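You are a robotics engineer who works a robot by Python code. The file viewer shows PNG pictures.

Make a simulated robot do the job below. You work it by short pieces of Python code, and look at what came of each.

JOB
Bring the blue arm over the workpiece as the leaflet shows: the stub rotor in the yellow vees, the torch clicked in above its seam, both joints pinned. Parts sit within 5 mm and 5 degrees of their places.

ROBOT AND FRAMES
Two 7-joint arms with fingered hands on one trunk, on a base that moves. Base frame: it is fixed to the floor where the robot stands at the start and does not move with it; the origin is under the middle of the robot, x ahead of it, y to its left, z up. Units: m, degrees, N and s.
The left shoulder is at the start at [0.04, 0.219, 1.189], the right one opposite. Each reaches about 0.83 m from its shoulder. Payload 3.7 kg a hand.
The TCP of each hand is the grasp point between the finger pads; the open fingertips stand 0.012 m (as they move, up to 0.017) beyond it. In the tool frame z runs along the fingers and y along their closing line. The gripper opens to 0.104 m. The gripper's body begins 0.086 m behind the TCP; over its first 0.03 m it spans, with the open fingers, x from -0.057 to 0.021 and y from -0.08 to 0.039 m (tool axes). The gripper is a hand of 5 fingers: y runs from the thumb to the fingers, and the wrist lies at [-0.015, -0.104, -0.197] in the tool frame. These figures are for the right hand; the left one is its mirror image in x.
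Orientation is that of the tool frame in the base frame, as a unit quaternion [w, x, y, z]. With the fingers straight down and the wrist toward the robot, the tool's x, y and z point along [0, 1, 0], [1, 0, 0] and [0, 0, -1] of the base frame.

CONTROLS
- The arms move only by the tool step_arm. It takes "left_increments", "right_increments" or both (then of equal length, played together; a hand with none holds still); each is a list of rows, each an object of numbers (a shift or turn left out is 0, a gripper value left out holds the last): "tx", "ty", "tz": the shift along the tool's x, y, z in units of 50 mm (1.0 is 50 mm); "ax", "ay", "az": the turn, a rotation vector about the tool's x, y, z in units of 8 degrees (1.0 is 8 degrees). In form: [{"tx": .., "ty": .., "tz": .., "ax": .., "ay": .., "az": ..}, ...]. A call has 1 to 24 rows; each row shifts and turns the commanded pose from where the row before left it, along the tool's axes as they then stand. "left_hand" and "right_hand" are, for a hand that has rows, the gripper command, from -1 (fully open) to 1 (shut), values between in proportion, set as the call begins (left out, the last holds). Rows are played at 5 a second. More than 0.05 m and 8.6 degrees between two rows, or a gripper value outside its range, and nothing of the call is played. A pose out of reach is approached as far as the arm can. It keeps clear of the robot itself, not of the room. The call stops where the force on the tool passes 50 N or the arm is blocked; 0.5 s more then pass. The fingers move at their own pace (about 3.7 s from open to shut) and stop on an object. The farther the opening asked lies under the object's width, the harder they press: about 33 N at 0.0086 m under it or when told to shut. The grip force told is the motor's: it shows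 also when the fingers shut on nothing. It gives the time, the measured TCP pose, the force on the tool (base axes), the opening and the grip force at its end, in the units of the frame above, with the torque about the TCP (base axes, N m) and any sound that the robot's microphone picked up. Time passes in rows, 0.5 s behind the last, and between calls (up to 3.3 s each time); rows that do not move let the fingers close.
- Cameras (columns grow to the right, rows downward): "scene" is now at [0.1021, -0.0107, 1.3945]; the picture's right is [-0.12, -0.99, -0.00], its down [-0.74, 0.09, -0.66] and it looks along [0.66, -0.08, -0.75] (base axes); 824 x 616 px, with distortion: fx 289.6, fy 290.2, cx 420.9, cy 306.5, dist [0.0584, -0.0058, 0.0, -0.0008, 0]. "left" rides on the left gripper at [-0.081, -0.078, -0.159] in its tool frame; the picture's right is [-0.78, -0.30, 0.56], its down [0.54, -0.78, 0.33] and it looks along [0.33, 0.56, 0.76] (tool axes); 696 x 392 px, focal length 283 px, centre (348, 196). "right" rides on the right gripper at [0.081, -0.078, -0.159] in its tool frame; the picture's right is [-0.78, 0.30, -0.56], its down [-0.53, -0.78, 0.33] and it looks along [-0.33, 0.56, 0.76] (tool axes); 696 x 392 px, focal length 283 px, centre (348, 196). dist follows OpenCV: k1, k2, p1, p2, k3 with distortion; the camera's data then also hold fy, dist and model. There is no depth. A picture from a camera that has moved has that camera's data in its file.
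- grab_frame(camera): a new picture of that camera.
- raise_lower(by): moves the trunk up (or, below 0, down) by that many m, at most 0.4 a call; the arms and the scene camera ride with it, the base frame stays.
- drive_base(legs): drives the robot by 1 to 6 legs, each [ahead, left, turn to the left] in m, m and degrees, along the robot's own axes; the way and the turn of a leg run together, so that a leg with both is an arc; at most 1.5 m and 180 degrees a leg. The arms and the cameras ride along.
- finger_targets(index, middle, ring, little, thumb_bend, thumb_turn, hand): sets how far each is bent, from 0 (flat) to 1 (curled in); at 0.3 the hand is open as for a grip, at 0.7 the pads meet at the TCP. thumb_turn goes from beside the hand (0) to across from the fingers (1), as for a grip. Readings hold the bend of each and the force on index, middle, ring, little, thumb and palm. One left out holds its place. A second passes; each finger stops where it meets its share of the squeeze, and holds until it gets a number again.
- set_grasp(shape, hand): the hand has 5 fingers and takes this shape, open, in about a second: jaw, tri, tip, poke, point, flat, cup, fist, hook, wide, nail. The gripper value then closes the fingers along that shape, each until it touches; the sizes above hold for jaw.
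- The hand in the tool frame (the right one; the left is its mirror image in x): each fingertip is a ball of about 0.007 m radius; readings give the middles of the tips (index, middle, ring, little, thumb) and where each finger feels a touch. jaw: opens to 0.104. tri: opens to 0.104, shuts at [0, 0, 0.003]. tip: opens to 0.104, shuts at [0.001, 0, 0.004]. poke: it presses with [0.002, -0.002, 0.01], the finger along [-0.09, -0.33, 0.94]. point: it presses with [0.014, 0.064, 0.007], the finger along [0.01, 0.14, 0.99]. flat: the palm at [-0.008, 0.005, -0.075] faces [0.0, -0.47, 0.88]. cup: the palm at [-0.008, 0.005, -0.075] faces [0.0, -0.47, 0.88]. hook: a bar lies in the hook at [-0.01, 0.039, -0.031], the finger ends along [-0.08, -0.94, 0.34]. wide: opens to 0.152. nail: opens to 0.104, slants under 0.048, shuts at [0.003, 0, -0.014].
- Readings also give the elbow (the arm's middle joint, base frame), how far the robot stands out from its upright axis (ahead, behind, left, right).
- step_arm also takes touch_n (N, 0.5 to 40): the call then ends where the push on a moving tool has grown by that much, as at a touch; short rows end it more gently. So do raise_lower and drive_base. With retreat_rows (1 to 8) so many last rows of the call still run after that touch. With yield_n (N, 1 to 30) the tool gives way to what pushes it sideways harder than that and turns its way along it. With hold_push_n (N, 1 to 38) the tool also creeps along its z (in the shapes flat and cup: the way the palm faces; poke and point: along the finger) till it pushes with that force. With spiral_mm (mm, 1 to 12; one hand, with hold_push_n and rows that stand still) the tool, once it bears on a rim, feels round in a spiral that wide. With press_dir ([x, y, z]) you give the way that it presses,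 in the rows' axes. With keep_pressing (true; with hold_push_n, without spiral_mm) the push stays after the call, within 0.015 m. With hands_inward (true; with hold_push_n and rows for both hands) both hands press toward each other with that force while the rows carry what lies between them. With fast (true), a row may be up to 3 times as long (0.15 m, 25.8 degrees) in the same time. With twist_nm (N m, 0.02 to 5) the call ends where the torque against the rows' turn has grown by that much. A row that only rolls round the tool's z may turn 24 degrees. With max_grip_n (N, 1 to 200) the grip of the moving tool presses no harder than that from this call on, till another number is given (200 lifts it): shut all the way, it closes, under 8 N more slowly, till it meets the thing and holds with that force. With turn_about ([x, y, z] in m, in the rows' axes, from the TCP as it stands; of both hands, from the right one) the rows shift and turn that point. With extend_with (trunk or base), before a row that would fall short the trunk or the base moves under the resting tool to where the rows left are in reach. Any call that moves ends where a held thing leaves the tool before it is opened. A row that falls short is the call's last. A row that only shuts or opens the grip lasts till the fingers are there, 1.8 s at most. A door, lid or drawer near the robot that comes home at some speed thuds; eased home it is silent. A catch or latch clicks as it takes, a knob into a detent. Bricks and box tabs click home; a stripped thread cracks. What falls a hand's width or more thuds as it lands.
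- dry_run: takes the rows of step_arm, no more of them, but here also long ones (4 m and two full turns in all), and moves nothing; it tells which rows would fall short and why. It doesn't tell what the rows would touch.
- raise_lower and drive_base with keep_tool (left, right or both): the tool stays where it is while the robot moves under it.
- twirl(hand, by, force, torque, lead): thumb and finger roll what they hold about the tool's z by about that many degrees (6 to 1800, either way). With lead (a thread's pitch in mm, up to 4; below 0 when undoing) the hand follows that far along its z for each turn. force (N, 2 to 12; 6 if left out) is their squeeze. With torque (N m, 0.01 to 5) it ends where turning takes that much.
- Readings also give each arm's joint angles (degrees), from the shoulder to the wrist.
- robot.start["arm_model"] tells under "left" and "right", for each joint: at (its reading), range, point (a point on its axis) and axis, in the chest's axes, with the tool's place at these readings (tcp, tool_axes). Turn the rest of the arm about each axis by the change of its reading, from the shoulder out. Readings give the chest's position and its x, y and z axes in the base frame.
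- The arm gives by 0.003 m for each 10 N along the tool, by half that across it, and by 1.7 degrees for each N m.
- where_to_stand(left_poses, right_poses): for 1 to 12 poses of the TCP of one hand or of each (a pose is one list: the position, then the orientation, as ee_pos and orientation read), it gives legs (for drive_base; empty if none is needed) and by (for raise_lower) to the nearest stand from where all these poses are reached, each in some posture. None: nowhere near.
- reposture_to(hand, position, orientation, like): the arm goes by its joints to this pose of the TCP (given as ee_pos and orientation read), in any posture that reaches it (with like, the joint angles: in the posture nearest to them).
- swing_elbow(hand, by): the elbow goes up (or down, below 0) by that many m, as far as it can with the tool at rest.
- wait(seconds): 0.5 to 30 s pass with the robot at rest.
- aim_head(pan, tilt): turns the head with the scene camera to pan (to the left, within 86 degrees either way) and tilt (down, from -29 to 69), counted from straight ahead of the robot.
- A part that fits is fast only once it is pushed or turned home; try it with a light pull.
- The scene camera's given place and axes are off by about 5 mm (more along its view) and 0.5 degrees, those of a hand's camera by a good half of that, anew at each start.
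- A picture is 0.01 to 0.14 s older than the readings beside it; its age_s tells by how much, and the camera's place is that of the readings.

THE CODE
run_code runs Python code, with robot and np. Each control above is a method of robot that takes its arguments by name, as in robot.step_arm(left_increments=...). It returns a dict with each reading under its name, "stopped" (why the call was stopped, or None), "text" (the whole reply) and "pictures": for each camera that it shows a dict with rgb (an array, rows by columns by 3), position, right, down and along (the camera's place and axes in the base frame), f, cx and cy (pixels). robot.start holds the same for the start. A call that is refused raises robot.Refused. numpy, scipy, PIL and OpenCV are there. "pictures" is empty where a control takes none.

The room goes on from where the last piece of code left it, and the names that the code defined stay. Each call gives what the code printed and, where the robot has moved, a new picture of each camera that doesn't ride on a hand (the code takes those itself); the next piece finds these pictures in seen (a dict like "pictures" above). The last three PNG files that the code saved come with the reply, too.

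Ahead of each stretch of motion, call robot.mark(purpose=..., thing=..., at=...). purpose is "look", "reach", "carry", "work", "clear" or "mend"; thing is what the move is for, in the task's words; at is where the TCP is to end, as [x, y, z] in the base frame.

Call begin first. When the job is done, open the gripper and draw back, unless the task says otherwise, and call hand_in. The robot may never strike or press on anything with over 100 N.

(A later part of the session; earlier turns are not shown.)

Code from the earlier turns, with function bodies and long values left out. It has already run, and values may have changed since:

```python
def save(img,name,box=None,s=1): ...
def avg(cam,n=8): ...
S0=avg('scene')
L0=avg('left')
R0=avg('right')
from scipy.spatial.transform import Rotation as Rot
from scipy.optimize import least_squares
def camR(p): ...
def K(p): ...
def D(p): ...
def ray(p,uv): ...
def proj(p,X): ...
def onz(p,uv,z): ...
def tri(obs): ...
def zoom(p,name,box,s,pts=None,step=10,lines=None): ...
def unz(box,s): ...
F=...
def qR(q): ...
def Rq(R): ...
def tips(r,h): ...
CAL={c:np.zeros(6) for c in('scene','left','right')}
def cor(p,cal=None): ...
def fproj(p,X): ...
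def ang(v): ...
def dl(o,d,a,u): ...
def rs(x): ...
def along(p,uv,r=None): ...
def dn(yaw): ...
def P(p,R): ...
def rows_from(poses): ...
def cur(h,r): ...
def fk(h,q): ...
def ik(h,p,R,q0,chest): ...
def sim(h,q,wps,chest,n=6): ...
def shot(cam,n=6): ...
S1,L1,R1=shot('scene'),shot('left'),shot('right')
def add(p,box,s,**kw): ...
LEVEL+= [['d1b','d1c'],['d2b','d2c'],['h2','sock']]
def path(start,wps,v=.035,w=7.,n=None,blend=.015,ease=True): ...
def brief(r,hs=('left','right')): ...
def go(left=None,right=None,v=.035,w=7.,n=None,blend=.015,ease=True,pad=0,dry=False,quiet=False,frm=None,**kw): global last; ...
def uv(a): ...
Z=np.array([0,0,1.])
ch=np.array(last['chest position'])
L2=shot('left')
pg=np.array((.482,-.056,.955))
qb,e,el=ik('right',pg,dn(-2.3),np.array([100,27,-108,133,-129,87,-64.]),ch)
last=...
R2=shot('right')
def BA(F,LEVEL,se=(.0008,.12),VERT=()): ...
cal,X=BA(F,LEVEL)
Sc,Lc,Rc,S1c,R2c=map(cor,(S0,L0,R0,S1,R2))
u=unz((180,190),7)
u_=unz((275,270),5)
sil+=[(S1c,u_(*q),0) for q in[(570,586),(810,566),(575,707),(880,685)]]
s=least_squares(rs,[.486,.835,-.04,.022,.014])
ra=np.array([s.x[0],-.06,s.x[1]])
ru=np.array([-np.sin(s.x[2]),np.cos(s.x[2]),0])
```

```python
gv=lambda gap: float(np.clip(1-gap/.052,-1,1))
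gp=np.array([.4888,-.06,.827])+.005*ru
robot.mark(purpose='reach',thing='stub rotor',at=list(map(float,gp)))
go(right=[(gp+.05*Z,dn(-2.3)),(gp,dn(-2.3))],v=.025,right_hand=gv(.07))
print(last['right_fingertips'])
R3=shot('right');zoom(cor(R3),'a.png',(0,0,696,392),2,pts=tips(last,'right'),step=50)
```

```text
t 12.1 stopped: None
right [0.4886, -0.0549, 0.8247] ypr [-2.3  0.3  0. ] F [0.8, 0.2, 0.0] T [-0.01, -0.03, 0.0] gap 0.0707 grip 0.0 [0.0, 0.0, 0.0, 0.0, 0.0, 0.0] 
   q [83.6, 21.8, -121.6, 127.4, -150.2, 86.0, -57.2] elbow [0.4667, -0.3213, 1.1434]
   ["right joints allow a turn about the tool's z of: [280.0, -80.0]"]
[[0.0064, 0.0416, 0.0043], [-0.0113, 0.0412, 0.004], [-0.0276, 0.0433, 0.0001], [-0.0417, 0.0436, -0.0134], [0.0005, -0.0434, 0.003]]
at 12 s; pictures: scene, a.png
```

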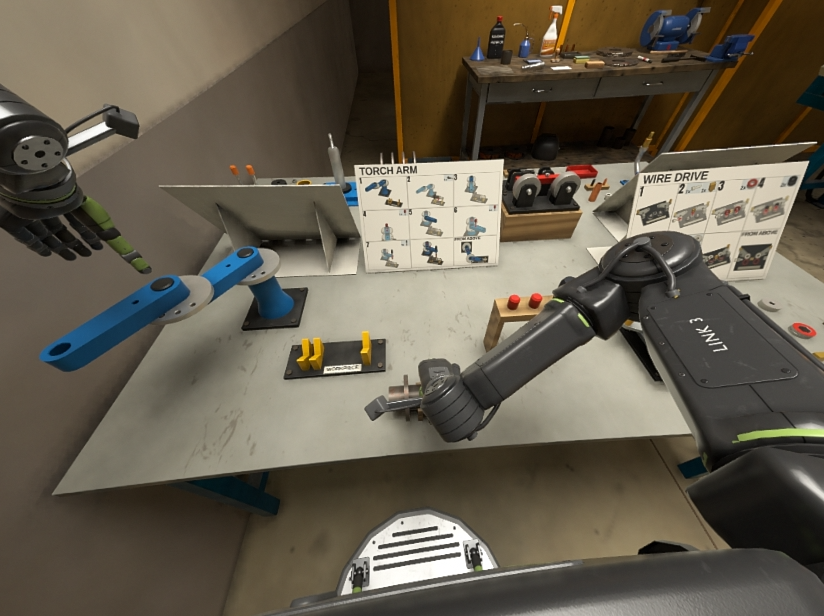

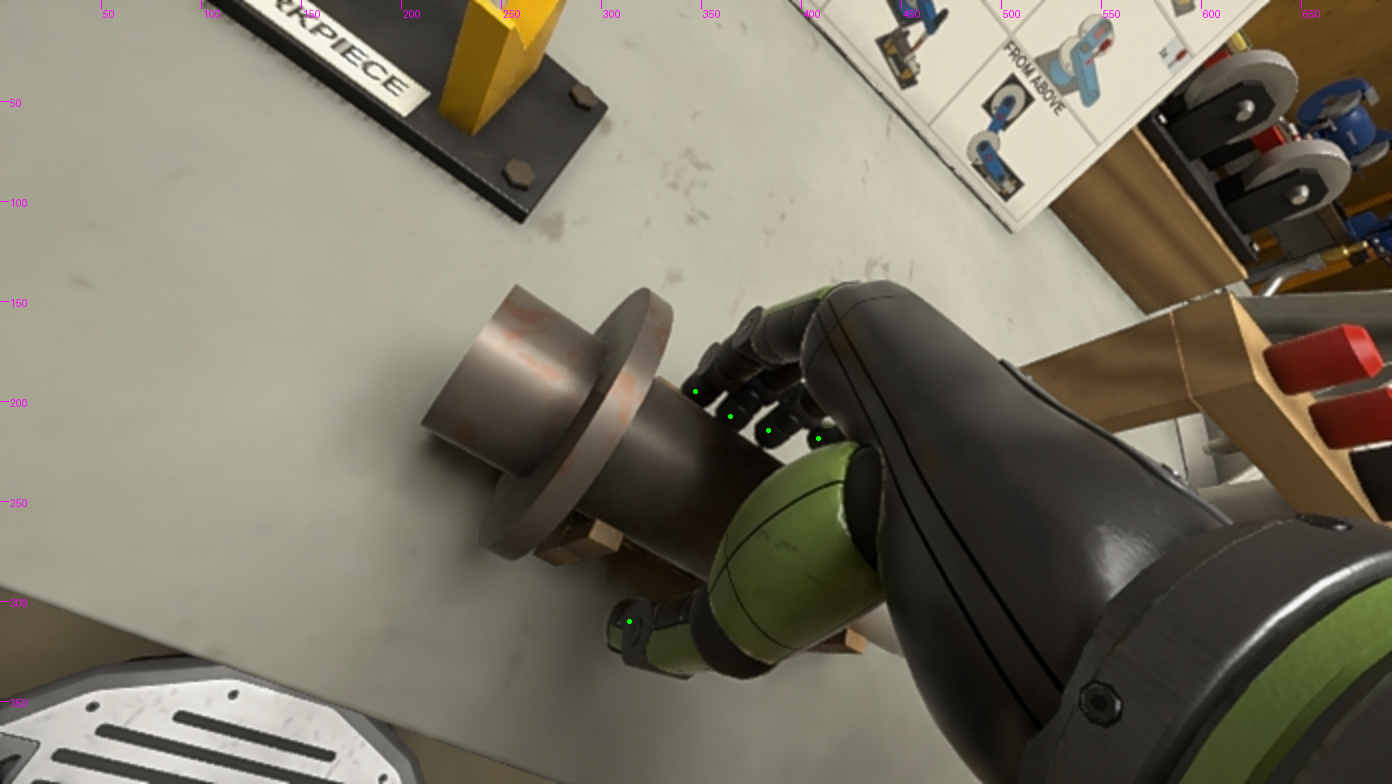

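```python
def grip(h,val,n=1,**kw):
    global last
    last=robot.step_arm(**{h+'_increments':[{'tx':0.}]*n,h+'_hand':val},**kw);brief(last,[h]);print(last[h+'_fingertips']);return last
grip('right',1.)
R4=shot('right');G4=last;zoom(cor(R4),'a.png',(180,110,480,360),4,pts=tips(last,'right'),step=20)
zoom(cor(R3),'b.png',(180,20,480,300),4,pts=[X[k] for k in('bolt_nr','bolt_fr','cr1','cr1f')],step=20)
```

```text
t 14.2 stopped: None
right [0.489, -0.055, 0.8243] ypr [-1.9  0.3 -0.2] F [2.1, -0.4, -0.2] T [-0.01, 0.02, 0.26] gap 0.0361 grip 32.9 [16.6, 9.0, 4.5, 3.2, 29.9, 0.1] 
   q [83.7, 21.8, -121.7, 127.3, -150.0, 85.8, -57.5] elbow [0.4667, -0.3213, 1.1434]
   ['left_mean force: [0.04, 0.2, 0.17]', 'right_mean force: [0.98, -0.1, -0.06]', 'right_touch: [[0.005, 0.0237, 0.0025], [-0.0115, 0.0237, 0.0022], [-0.0267, 0.0252, -0.0009], [-0.0431, 0.0229, -0.0104], [0.0003, -0.0223, 0.0005]]', "right joints allow a turn about the tool's z of: [280.0, -80.0]"]
[[0.005, 0.0272, 0.0043], [-0.0107, 0.029, 0.0046], [-0.0264, 0.0305, 0.0007], [-0.0434, 0.0285, -0.012], [0.0006, -0.0265, 0.0027]]
at 14 s; pictures: scene, a.png, b.png
```

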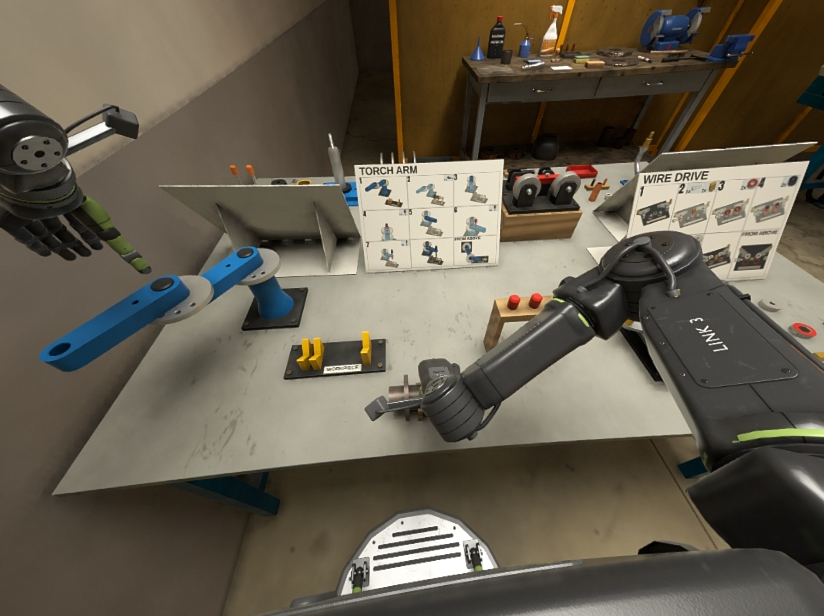

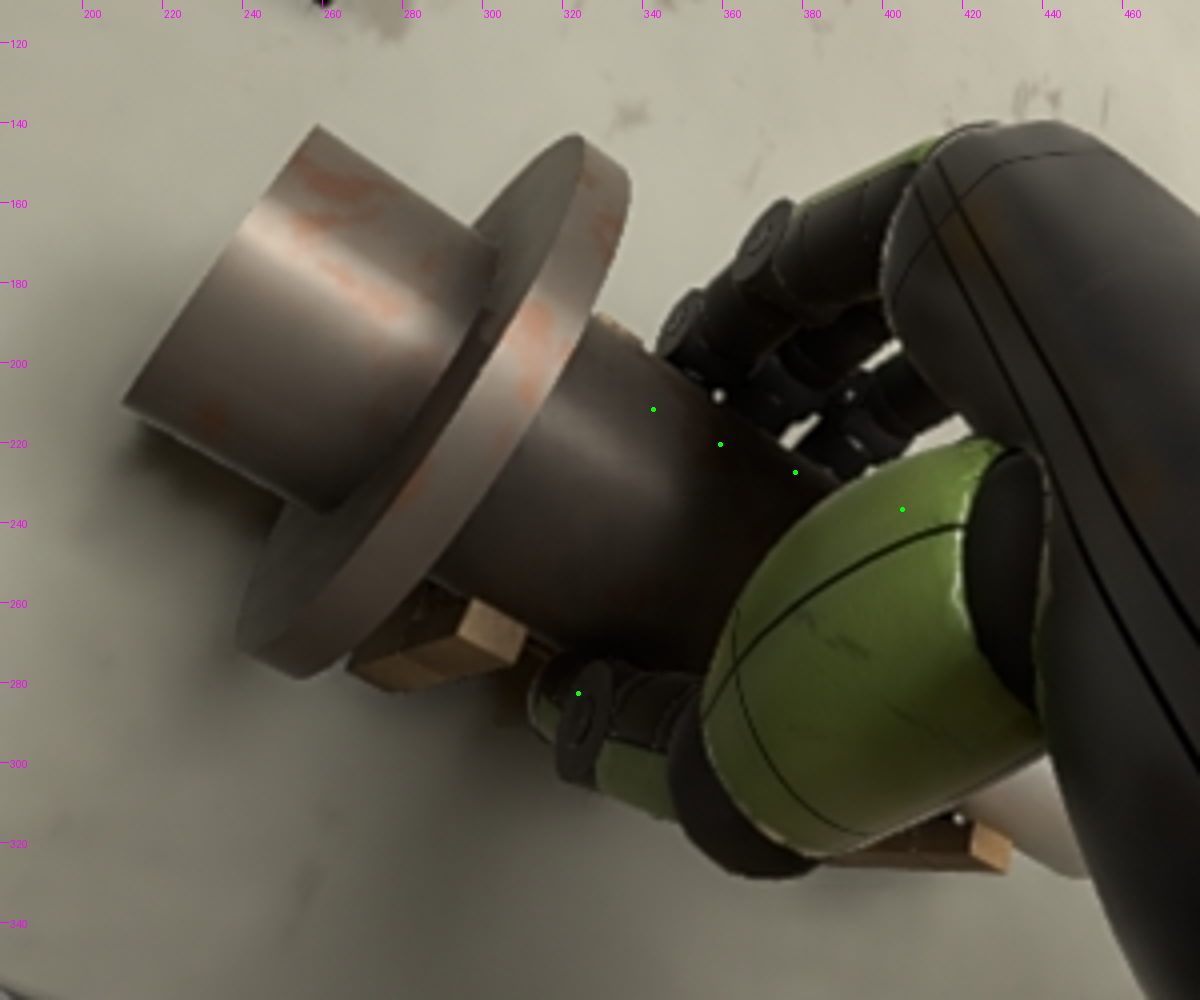

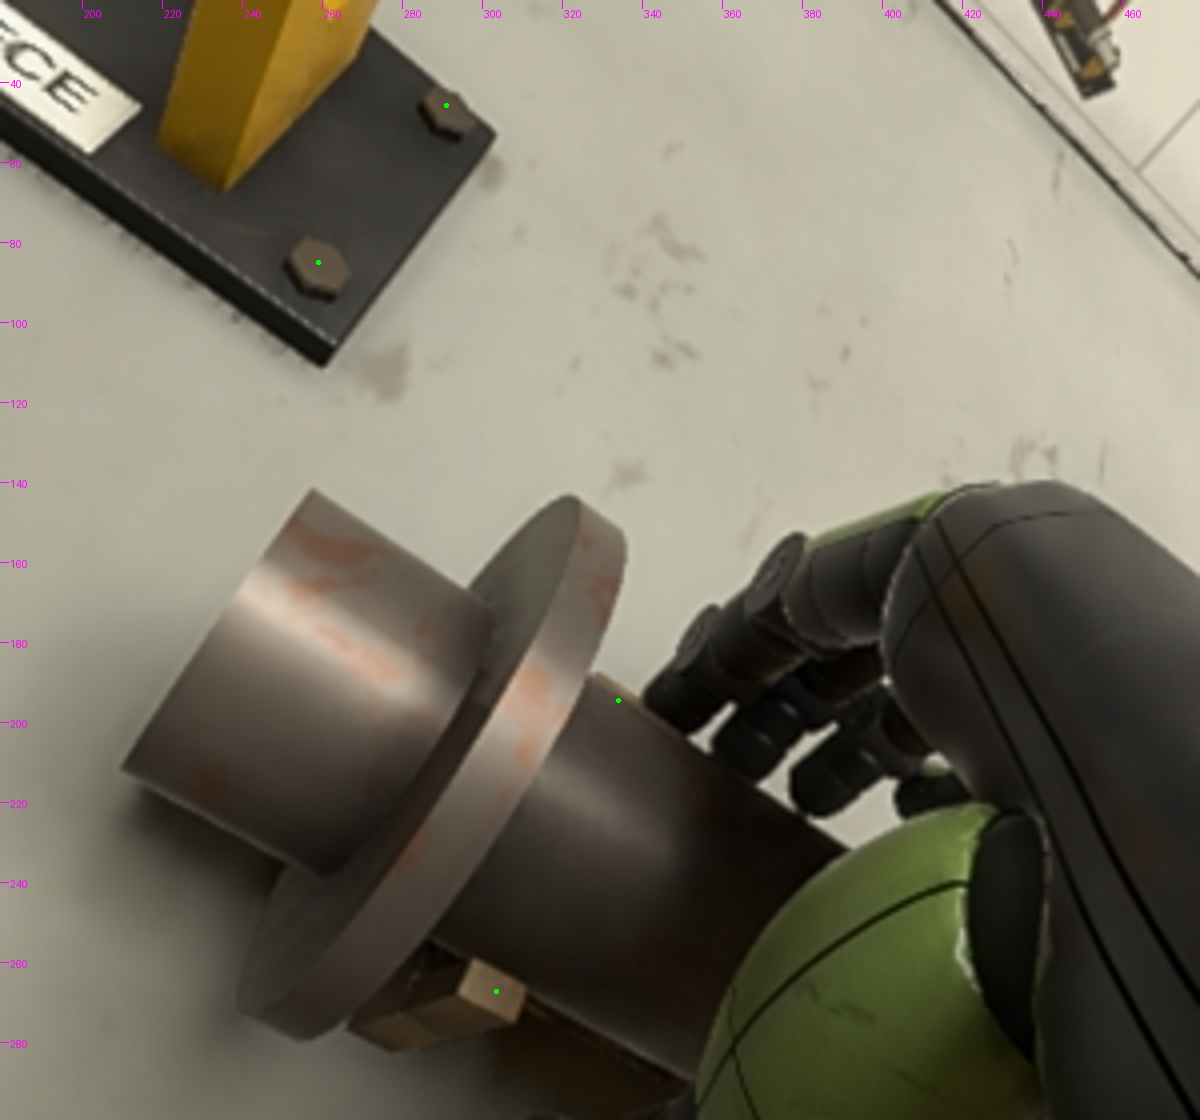

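```python
robot.mark(purpose='carry',thing='stub rotor',at=[.630,.155,.832])
p,R=cur('right',last)
go(right=[(p+.03*Z,dn(-2.2)),(p+.065*Z+np.array([.008,.012,0]),dn(-2.2))],v=.013,blend=.008)
print(last['right_fingertips'])
R5=shot('right');zoom(cor(R5),'a.png',(180,110,480,360),4,step=20)
```

```text
t 16.0 stopped: None
right [0.4963, -0.0432, 0.8935] ypr [-2.6 -0.3 -0. ] F [-1.5, 0.5, -14.0] T [0.14, 0.03, -0.02] gap 0.035 grip 32.8 [17.4, 9.4, 3.9, 0.1, 30.5, 0.1] 
   q [91.5, 21.4, -114.5, 131.2, -138.9, 89.2, -59.3] elbow [0.4733, -0.3164, 1.1907]
   ['right_touch: [[0.0059, 0.0242, 0.0036], [-0.0114, 0.0243, 0.0027], [-0.0267, 0.024, 0.0003], -, [0.0004, -0.0212, 0.0012]]', "right joints allow a turn about the tool's z of: [270.0, -80.0]"]
[[0.0058, 0.0282, 0.0036], [-0.0107, 0.029, 0.0046], [-0.027, 0.0289, -0.0001], [-0.0413, 0.0235, -0.0117], [0.0011, -0.0261, 0.0025]]
at 16 s; pictures: scene, a.png
```

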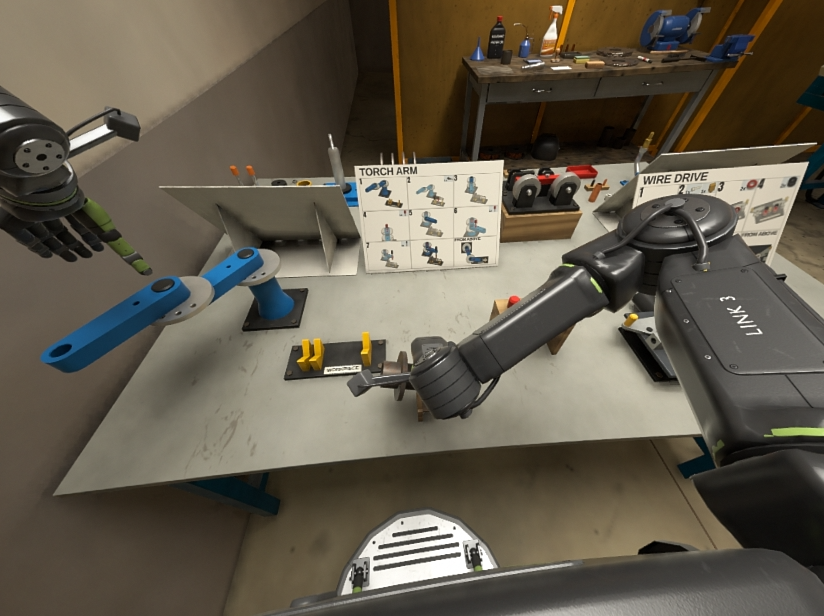

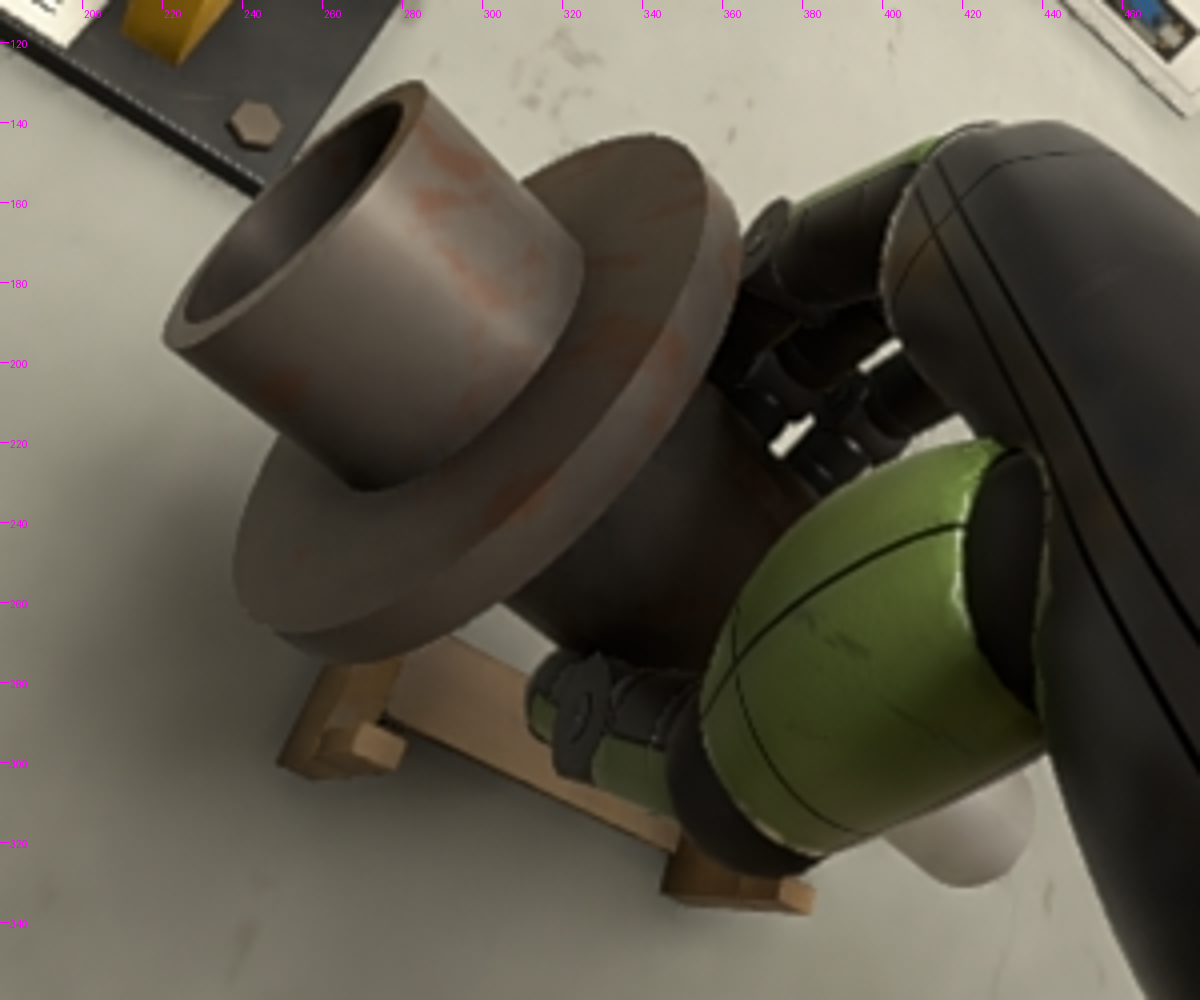

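```python
def fit_rotor(p,box,s,circ,x0):
    u=unz(box,s)
    def f(x):
        c=x[:3];a=Rot.from_euler('xz',x[3:5]).apply([0,1,0]);out=[]
        for (off,rad),qs in circ:
            for q in qs:
                th=np.linspace(0,2*np.pi,1500);e1=np.cross(a,Z);e1/=np.linalg.norm(e1);e2=np.cross(a,e1)
                pp=proj(p,c+off*a+rad*(np.outer(np.cos(th),e1)+np.outer(np.sin(th),e2)));w=u(*q)
                i=np.argmin(((pp[:-1]-w)**2).sum(1));t=pp[i+1]-pp[i];t/=np.linalg.norm(t);d=w-pp[i];out.append(t[0]*d[1]-t[1]*d[0])
        return out
    r=least_squares(f,x0,x_scale=[.001]*3+[.02]*2,diff_step=1e-4);print(r.x[:3],'tilt,yaw',np.degrees(r.x[3:]),np.round(r.fun,1));return r.x
xa=fit_rotor(cor(R4),(180,110),4,[((.0345,.0233),[(317,124),(121,403),(240,225),(180,312)]),((.004,.0442),[(577,133),(583,170),(556,250),(500,345),(400,480),(310,590),(248,650),(237,625),(265,540),(520,170)]),((-.004,.0442),[(632,190),(590,316),(500,470),(400,600),(302,680)])],[.49,-.008,.832,0.001,-.04])
xb=fit_rotor(cor(R5),(180,110),4,[((.0345,.0233),[(415,80),(330,125),(255,196),(190,275),(163,335),(185,347),(280,275),(370,180),(420,105)]),((.004,.0442),[(650,134),(560,160),(705,180),(690,285),(600,430),(500,535),(400,605),(300,633),(233,570),(260,465)]),((-.004,.0442),[(741,260),(690,410),(560,560),(440,637),(350,661)])],[.498,0,.915,.3,-.04])
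r=robot.grab_frame(camera='right');print(r['text'][:200]);p=r['pictures']['right'];p['cam']='right'
a=Rot.from_euler('xz',xb[3:5]).apply([0,1,0]);print('thin end',xb[:3]-.154*a)
zoom(cor(p),'a.png',(180,110,480,360),4,step=20,pts=[xb[:3]-.154*a])
```

```text
[ 0.4902 -0.0081  0.8337] tilt,yaw [-0.2852 -3.2462] [-0.  -0.8 -0.   0.4  0.2 -0.   1.3  0.6 -1.5 -1.6  0.  -0.8  0.3  0.7 -0.2  0.1  0.3  0.3  0.5]
[0.4991 0.0013 0.911 ] tilt,yaw [14.8215 -4.9748] [-0.2  0.3  0.  -0.  -0.4  0.4 -1.2 -1.3 -0.8 -0.5 -1.  -0.5  0.5  0.6  1.   1.  -0.3 -0.2  0.  -0.7  1.   0.4 -1.  -1.4]
taken
thin end [ 0.4862 -0.147   0.8716]
at 16 s; pictures: a.png
```

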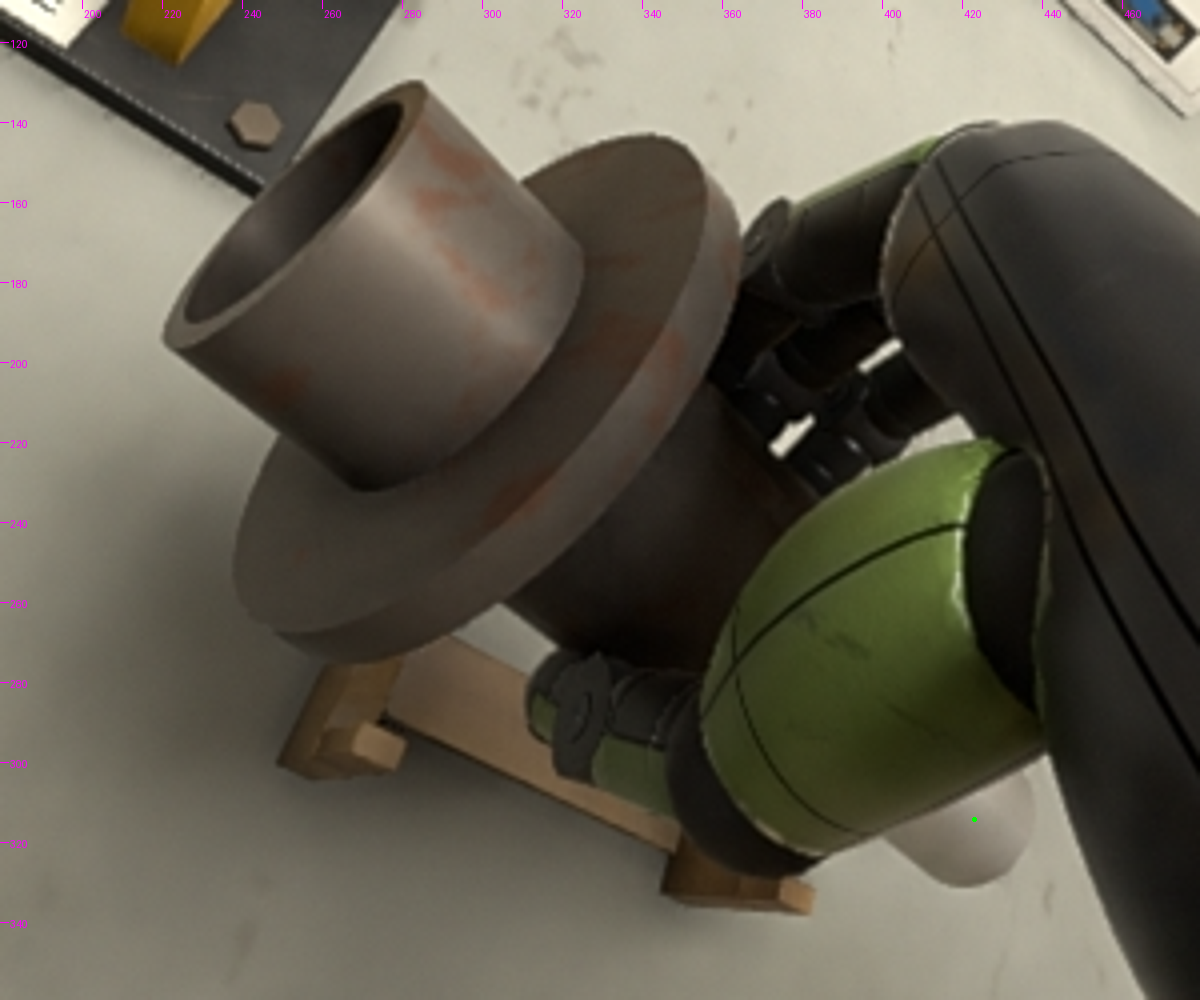

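```python
def hand_for(x,r,c_t,tilt_t,yaw_t,h='right'):
    p,R=cur(h,r);dR=Rot.from_euler('xz',[tilt_t,yaw_t],degrees=True)*Rot.from_euler('xz',x[3:5]).inv()
    return np.array(c_t)+dR.apply(p-x[:3]),dR*R
gapc=np.array([.6332,.2019,0])
t1=hand_for(xb,last,gapc+np.array([-.012,-.02,.93]),2,-2.3);t2=hand_for(xb,last,gapc+.895*Z,1,-2.3);t3=hand_for(xb,last,gapc+.838*Z,1,-2.3)
print(t2[0],t3[0])
go(right=[t1,t2,t3],v=.025,dry=True)
```

```text
[0.6324 0.1544 0.8887] [0.6324 0.1544 0.8317]
14 every row is in reach
right fingertips at the last pose, as now bent (base frame): [[0.661, 0.158, 0.825], [0.662, 0.142, 0.829], [0.662, 0.127, 0.837], [0.658, 0.116, 0.852], [0.607, 0.154, 0.828]]
at 16 s; pictures: scene
```

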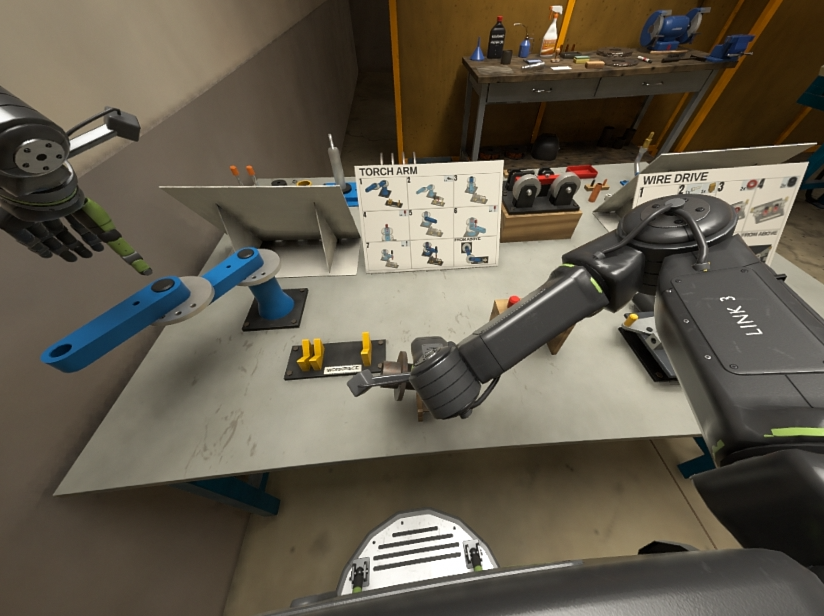

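```python
go(right=[t1,t2],v=.022)
R6=shot('right');zoom(cor(R6),'a.png',(150,100,480,392),4,step=20,pts=[X[k] for k in X if k[:2] in('v1','v2','bo')])
S6=shot('scene');zoom(cor(S6),'b.png',(250,280,410,400),7,step=10)
```

```text
t 19.4 stopped: None
right [0.6344, 0.154, 0.8861] ypr [  0.1   0.2 -13.6] F [0.4, 0.2, -13.8] T [0.13, 0.0, 0.02] gap 0.0345 grip 32.9 [17.0, 9.8, 4.2, 0.3, 31.1, 0.0] 
   q [77.4, -18.4, -95.2, 60.9, -138.5, 89.4, -101.6] elbow [0.4556, -0.1004, 1.1237]
   ['right_touch: [[0.0048, 0.0244, 0.0036], [-0.0109, 0.025, 0.0029], [-0.0269, 0.0241, -0.0002], [-0.0403, 0.0174, -0.0083], [0.0001, -0.0217, 0.0015]]', "right joints allow a turn about the tool's z of: [10.0, -60.0]"]
at 19 s; pictures: scene, a.png, b.png
```

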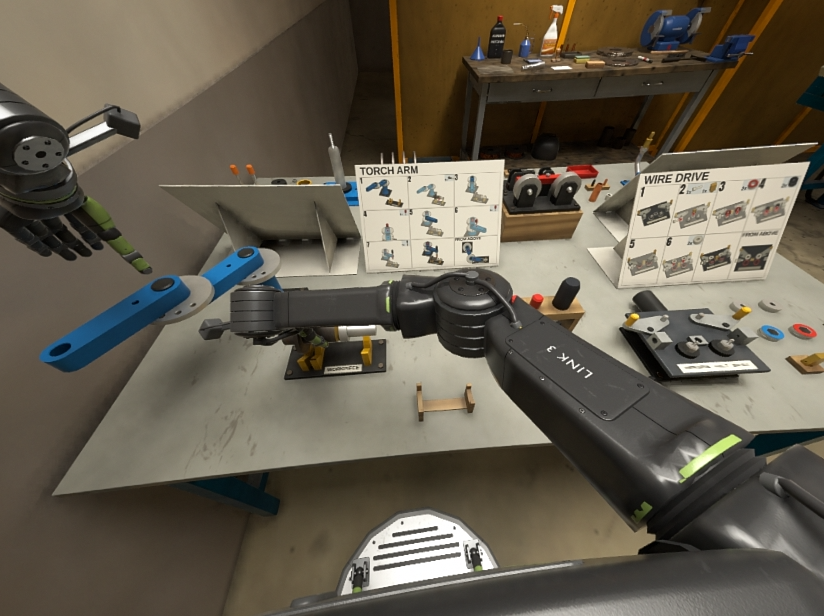

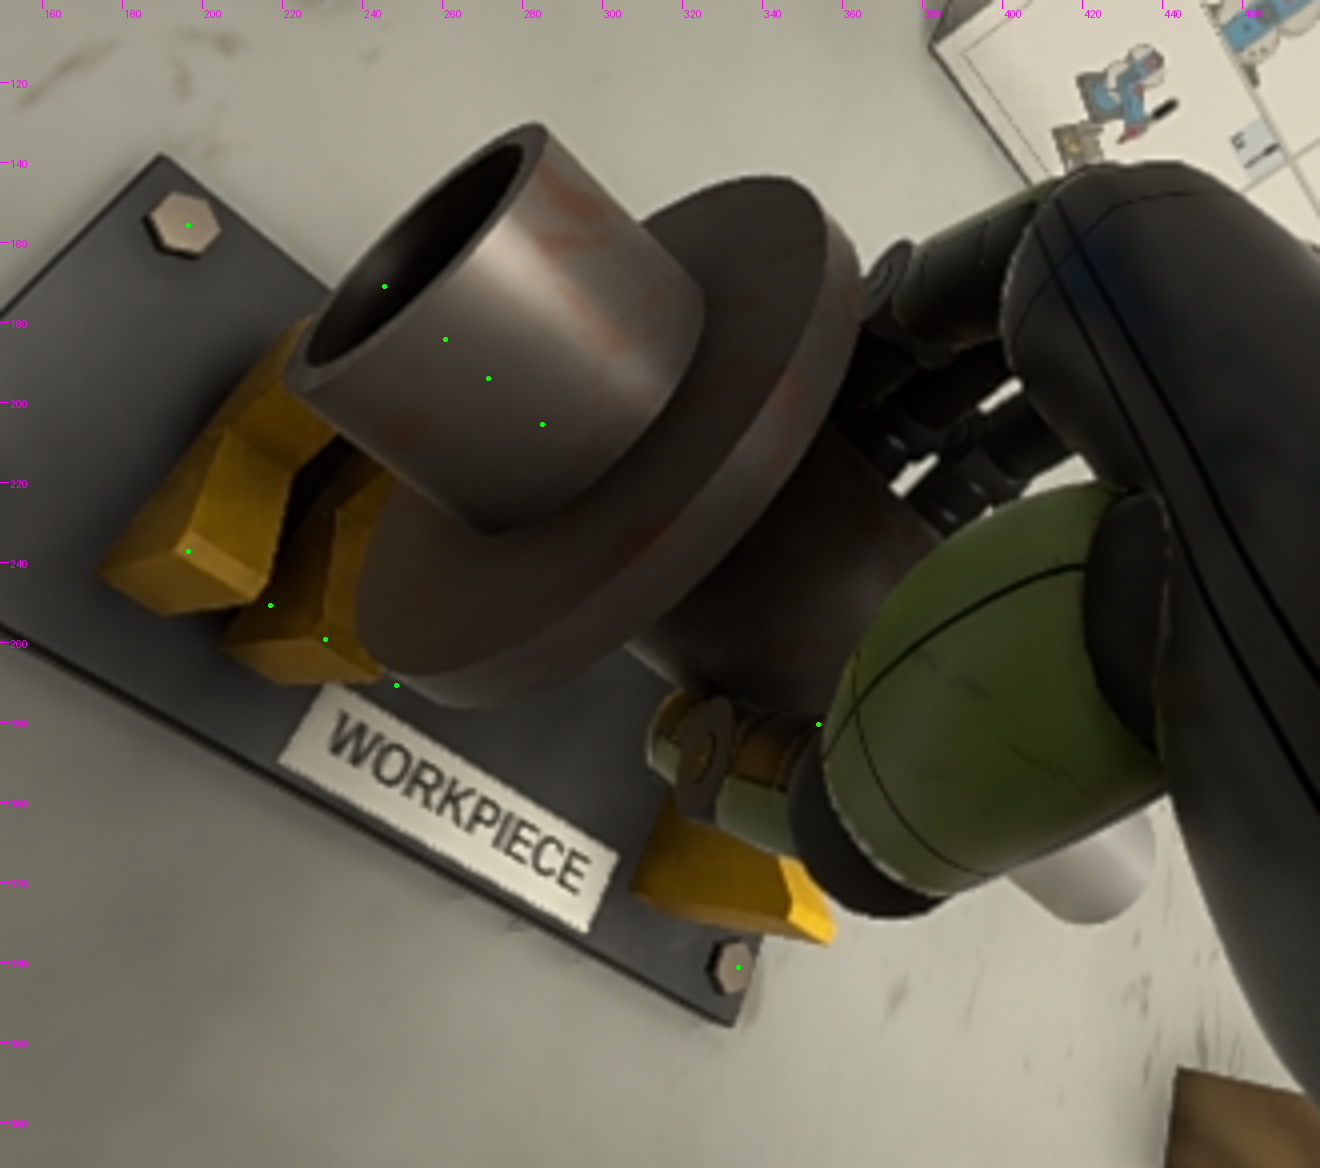

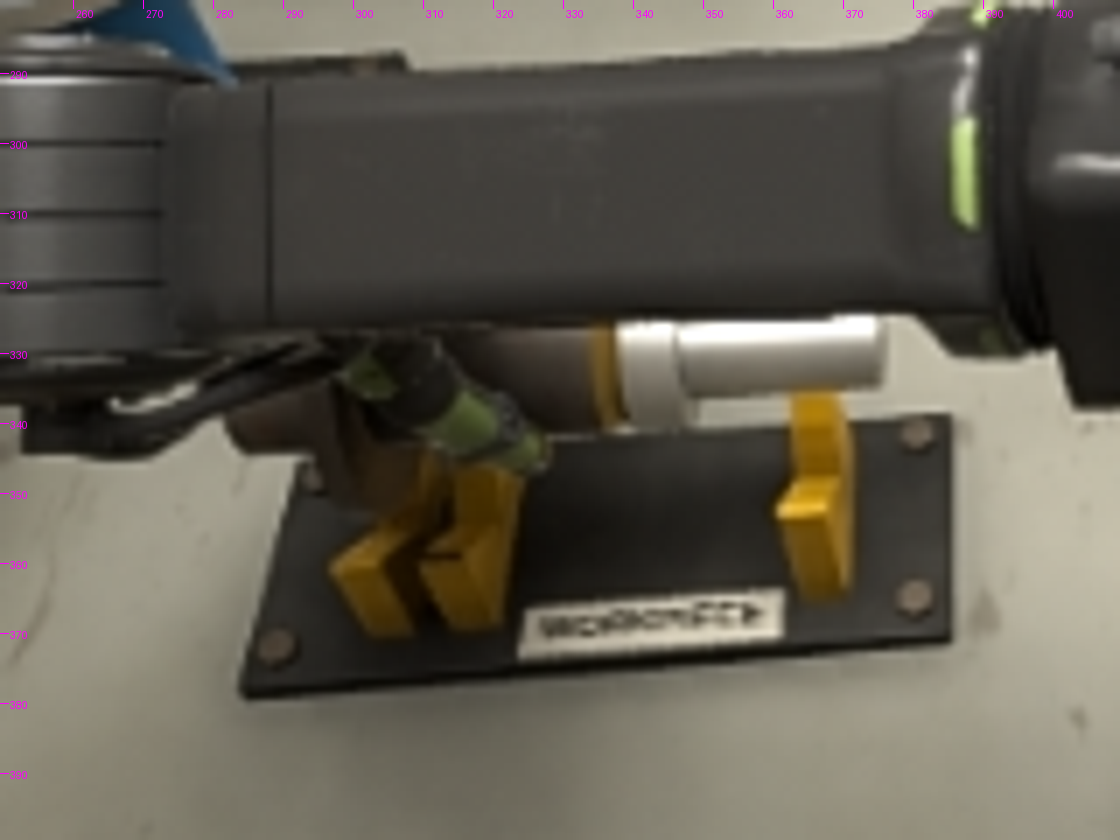

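```python
c6=cor(R6);u=unz((150,100),4)
xc=fit_rotor(c6,(150,100),4,[((.0345,.0233),[(538,123),(450,167),(375,242),(310,322),(284,378),(305,390),(400,318),(490,223),(543,148)]),((.004,.0442),[(775,176),(680,204),(826,225),(811,328),(720,476),(620,578),(520,648),(420,675),(356,610),(382,508)]),((-.004,.0442),[(863,300),(812,453),(682,603),(562,681),(475,707)])],[.633,.202,.895,.02,-.04])
ey=uv(90-2.28);ex=uv(-2.28)
def loc(P_): d=P_-gapc;return np.round([d@ex*1000,d@ey*1000],1)
print('flange',loc(xc[:3]))
for nm,q,z in[('v1 top l out',(174,549),.8345),('v1 top l in',(192,530),.8345),('v1 top r out',(252,602),.8345),('v1 top r in',(270,582),.8345),('v2 top l out',(304,645),.8345),('v1 base l',(96,572),.7925),('v1 base r',(165,616),.7925),('v2 base l',(219,647),.7925),('v2 base r',(281,685),.7925),('bolt_fl',(186,221),.7955),('bolt_nr',(736,967),.7955)]:
    print(nm,loc(onz(c6,u(*q),z)),loc(onz(c6,u(*q),z+.002)))
print([(k,loc(X[k])) for k in X if k[:2] in('bo','v1','v2')])
```

```text
[0.6343 0.2017 0.8949] tilt,yaw [ 1.0649 -2.4226] [-0.3  0.7 -0.2 -0.2 -0.3  0.3 -1.3 -1.4 -0.3 -0.4 -1.1 -0.8  0.5  0.9  0.8  0.7 -0.7 -0.5  0.1 -0.8  1.1  0.4 -0.8 -0.8]
flange [ 1.1 -0.1]
v1 top l out [-29.8  22.6] [-30.3  23.1]
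v1 top l in [-26.   22.2] [-26.6  22.6]
v1 top r out [-30.3   8. ] [-30.9   8.6]
v1 top r in [-26.2   7.5] [-26.8   8.1]
v2 top l out [-31.7  -3. ] [-32.2  -2.3]
v1 base l [-29.3  21.9] [-29.8  22.3]
v1 base r [-29.8   7.6] [-30.2   8.1]
v2 base l [-29.6  -3.9] [-30.   -3.3]
v2 base r [-29.8 -18.2] [-30.2 -17.5]
bolt_fl [34. 50.] [33.  50.1]
bolt_nr [ -32.8 -156.2] [ -33.2 -154.3]
[('bolt_nr', array([ -32.6, -156.9])), ('bolt_fr', array([  33.5, -156.8])), ('bolt_nl', array([-32.8,  49. ])), ('bolt_fl', array([33.7, 49.1])), ('v1_far_l', array([29.3, 20.8])), ('v1_far_r', array([28.9,  5.8])), ('v2_far_l', array([28.5, -5.5])), ('v2_far_r', array([ 28.3, -20.3])), ('v1_near_l', array([-28.9,  20.6])), ('v1_near_r', array([-29.4,   5.3])), ('v2_near_l', array([-29.2,  -5.6])), ('v2_near_r', array([-29.4, -20.6]))]
at 19 s; pictures: none, as the robot has not moved
```

```python
tc=gapc+.0015*ey
t1=hand_for(xc,last,tc+.875*Z,.3,-2.28);t2=hand_for(xc,last,tc+.828*Z,.3,-2.28)
G6=last
go(right=[t1,t2],v=.005,touch_n=8,blend=.003,ease=False)
R7=shot('right');zoom(cor(R7),'a.png',(150,80,480,392),4,step=20)
S7=shot('scene');zoom(cor(S7),'b.png',(250,280,410,400),7,step=10)
```

```text
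t 22.4 stopped: stopped in row 13 (right hand): the force on the tool changed by as much as was asked; the commanded pose now lies on the row's line, as far along as the tool got
right [0.6332, 0.1561, 0.8376] ypr [  0.    0.3 -14.8] F [-1.9, 1.0, -12.6] T [0.14, -0.01, -0.07] gap 0.0336 grip 32.9 [16.9, 10.3, 4.3, 0.3, 33.2, 0.0] 
   q [72.8, -21.4, -99.8, 53.6, -140.2, 84.5, -101.1] elbow [0.4435, -0.0845, 1.0993]
   ['right_touch: [[0.0055, 0.025, 0.003], [-0.0107, 0.0241, 0.003], [-0.0266, 0.0248, -0.0001], -, [0.0002, -0.0227, 0.001]]', "right joints allow a turn about the tool's z of: [0.0, -60.0]", "stopped in row 13 (right hand): the force on the tool changed by as much as was asked; the commanded pose now lies on the row's line, as far along as the tool got"]
at 22 s; pictures: scene, a.png, b.png
```

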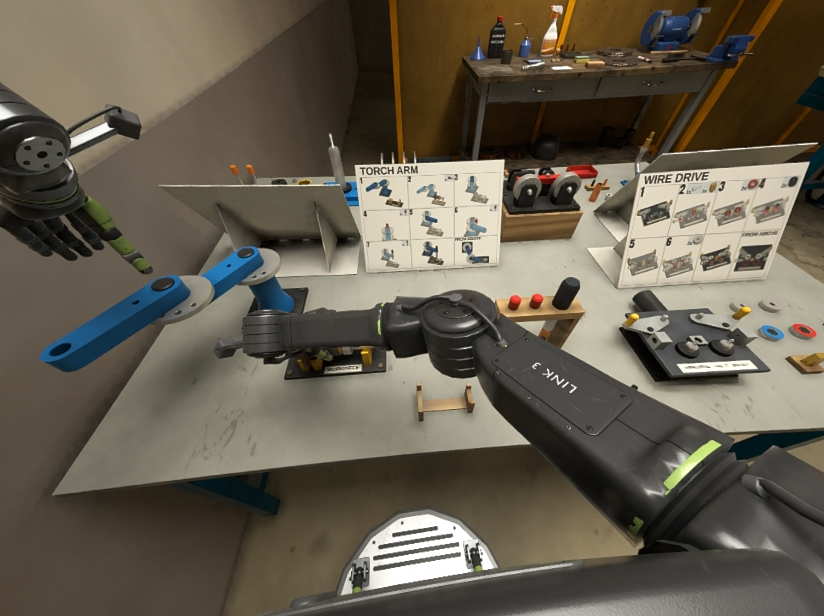

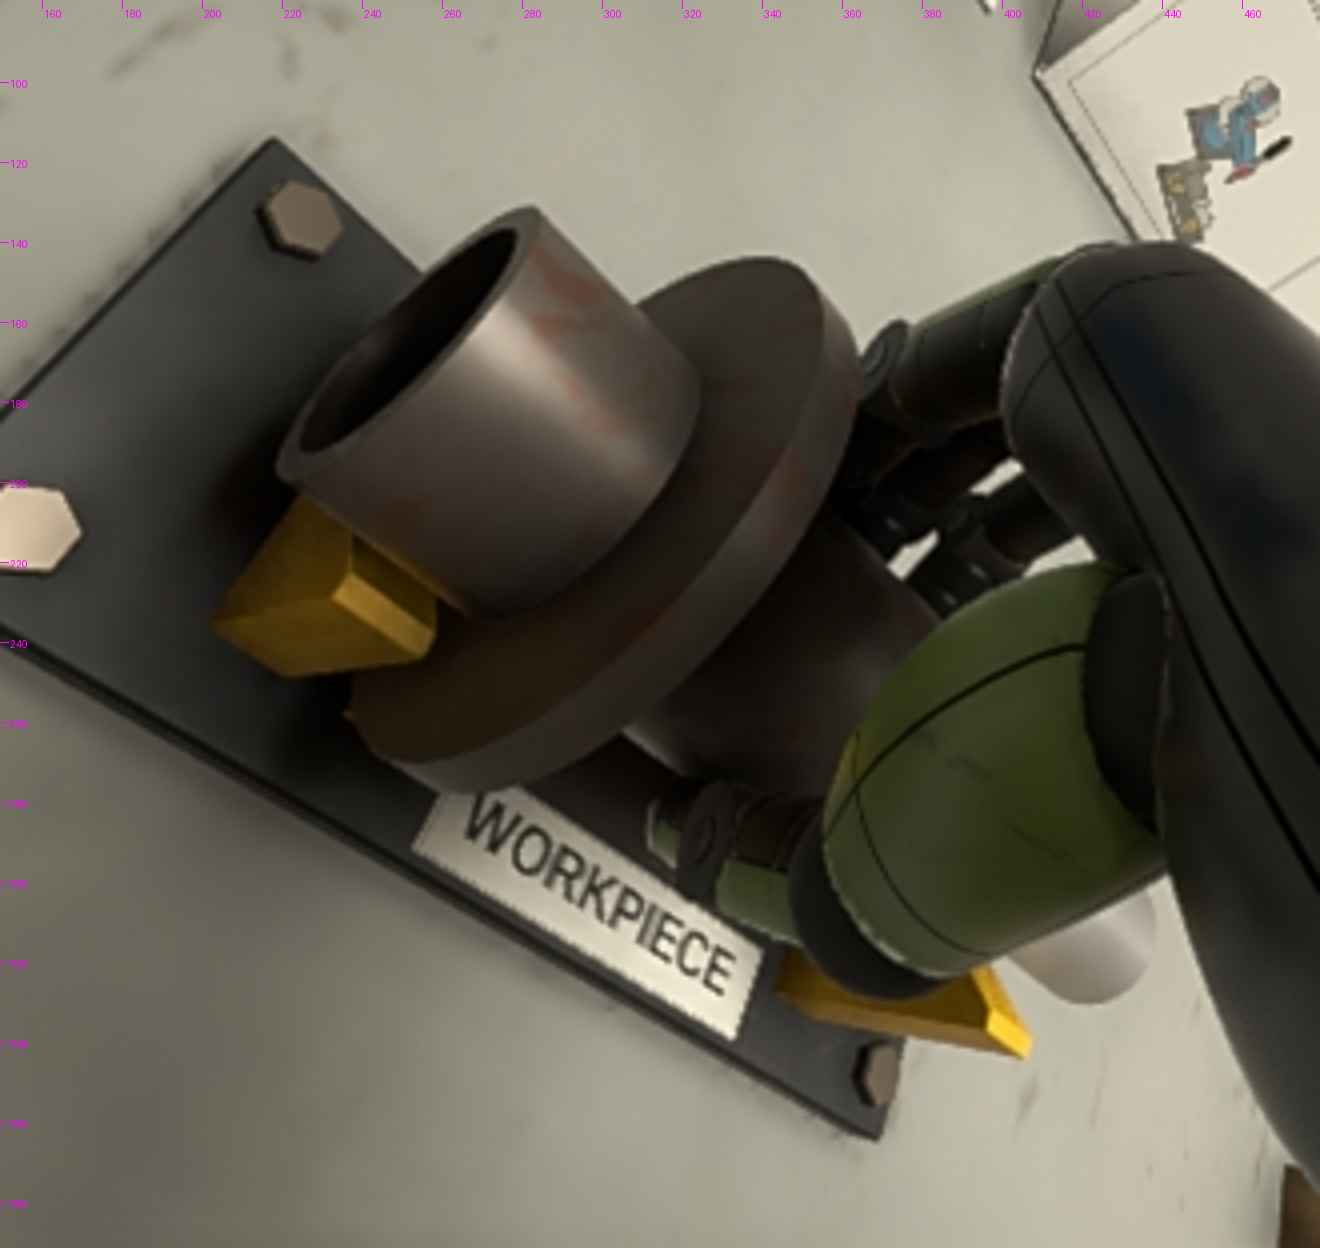

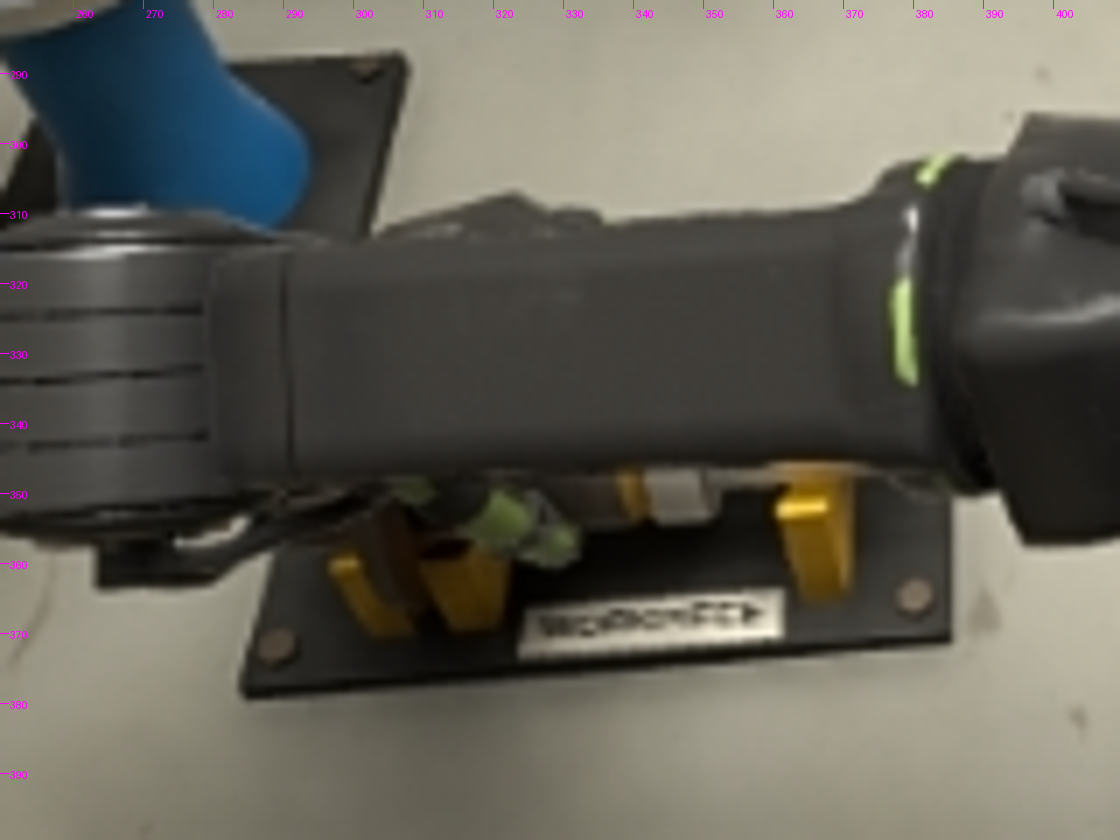

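```python
p,R=cur('right',last)
go(right=[(p+np.array([-.0008,0,-.004]),R)],n=2,pad=2)
```

```text
t 23.2 stopped: None
right [0.6317, 0.1566, 0.8362] ypr [ -0.1   0.3 -14.9] F [-3.5, 0.0, -7.1] T [0.05, -0.1, -0.11] gap 0.0333 grip 33.6 [15.7, 9.5, 3.9, 0.4, 33.4, 0.0] 
   q [70.9, -21.2, -97.3, 53.3, -143.6, 85.4, -102.3] elbow [0.4431, -0.0857, 1.092]
   ['left_mean force: [0.16, -0.21, 0.12]', 'right_mean force: [-3.81, 0.59, -7.28]', 'right_touch: [[0.0054, 0.023, 0.0028], [-0.0117, 0.0246, 0.0036], [-0.0272, 0.0244, 0.0009], [-0.0411, 0.018, -0.0089], [-0.0002, -0.0215, 0.0006]]', "right joints allow a turn about the tool's z of: [0.0, -60.0]"]
at 23 s; pictures: scene
```

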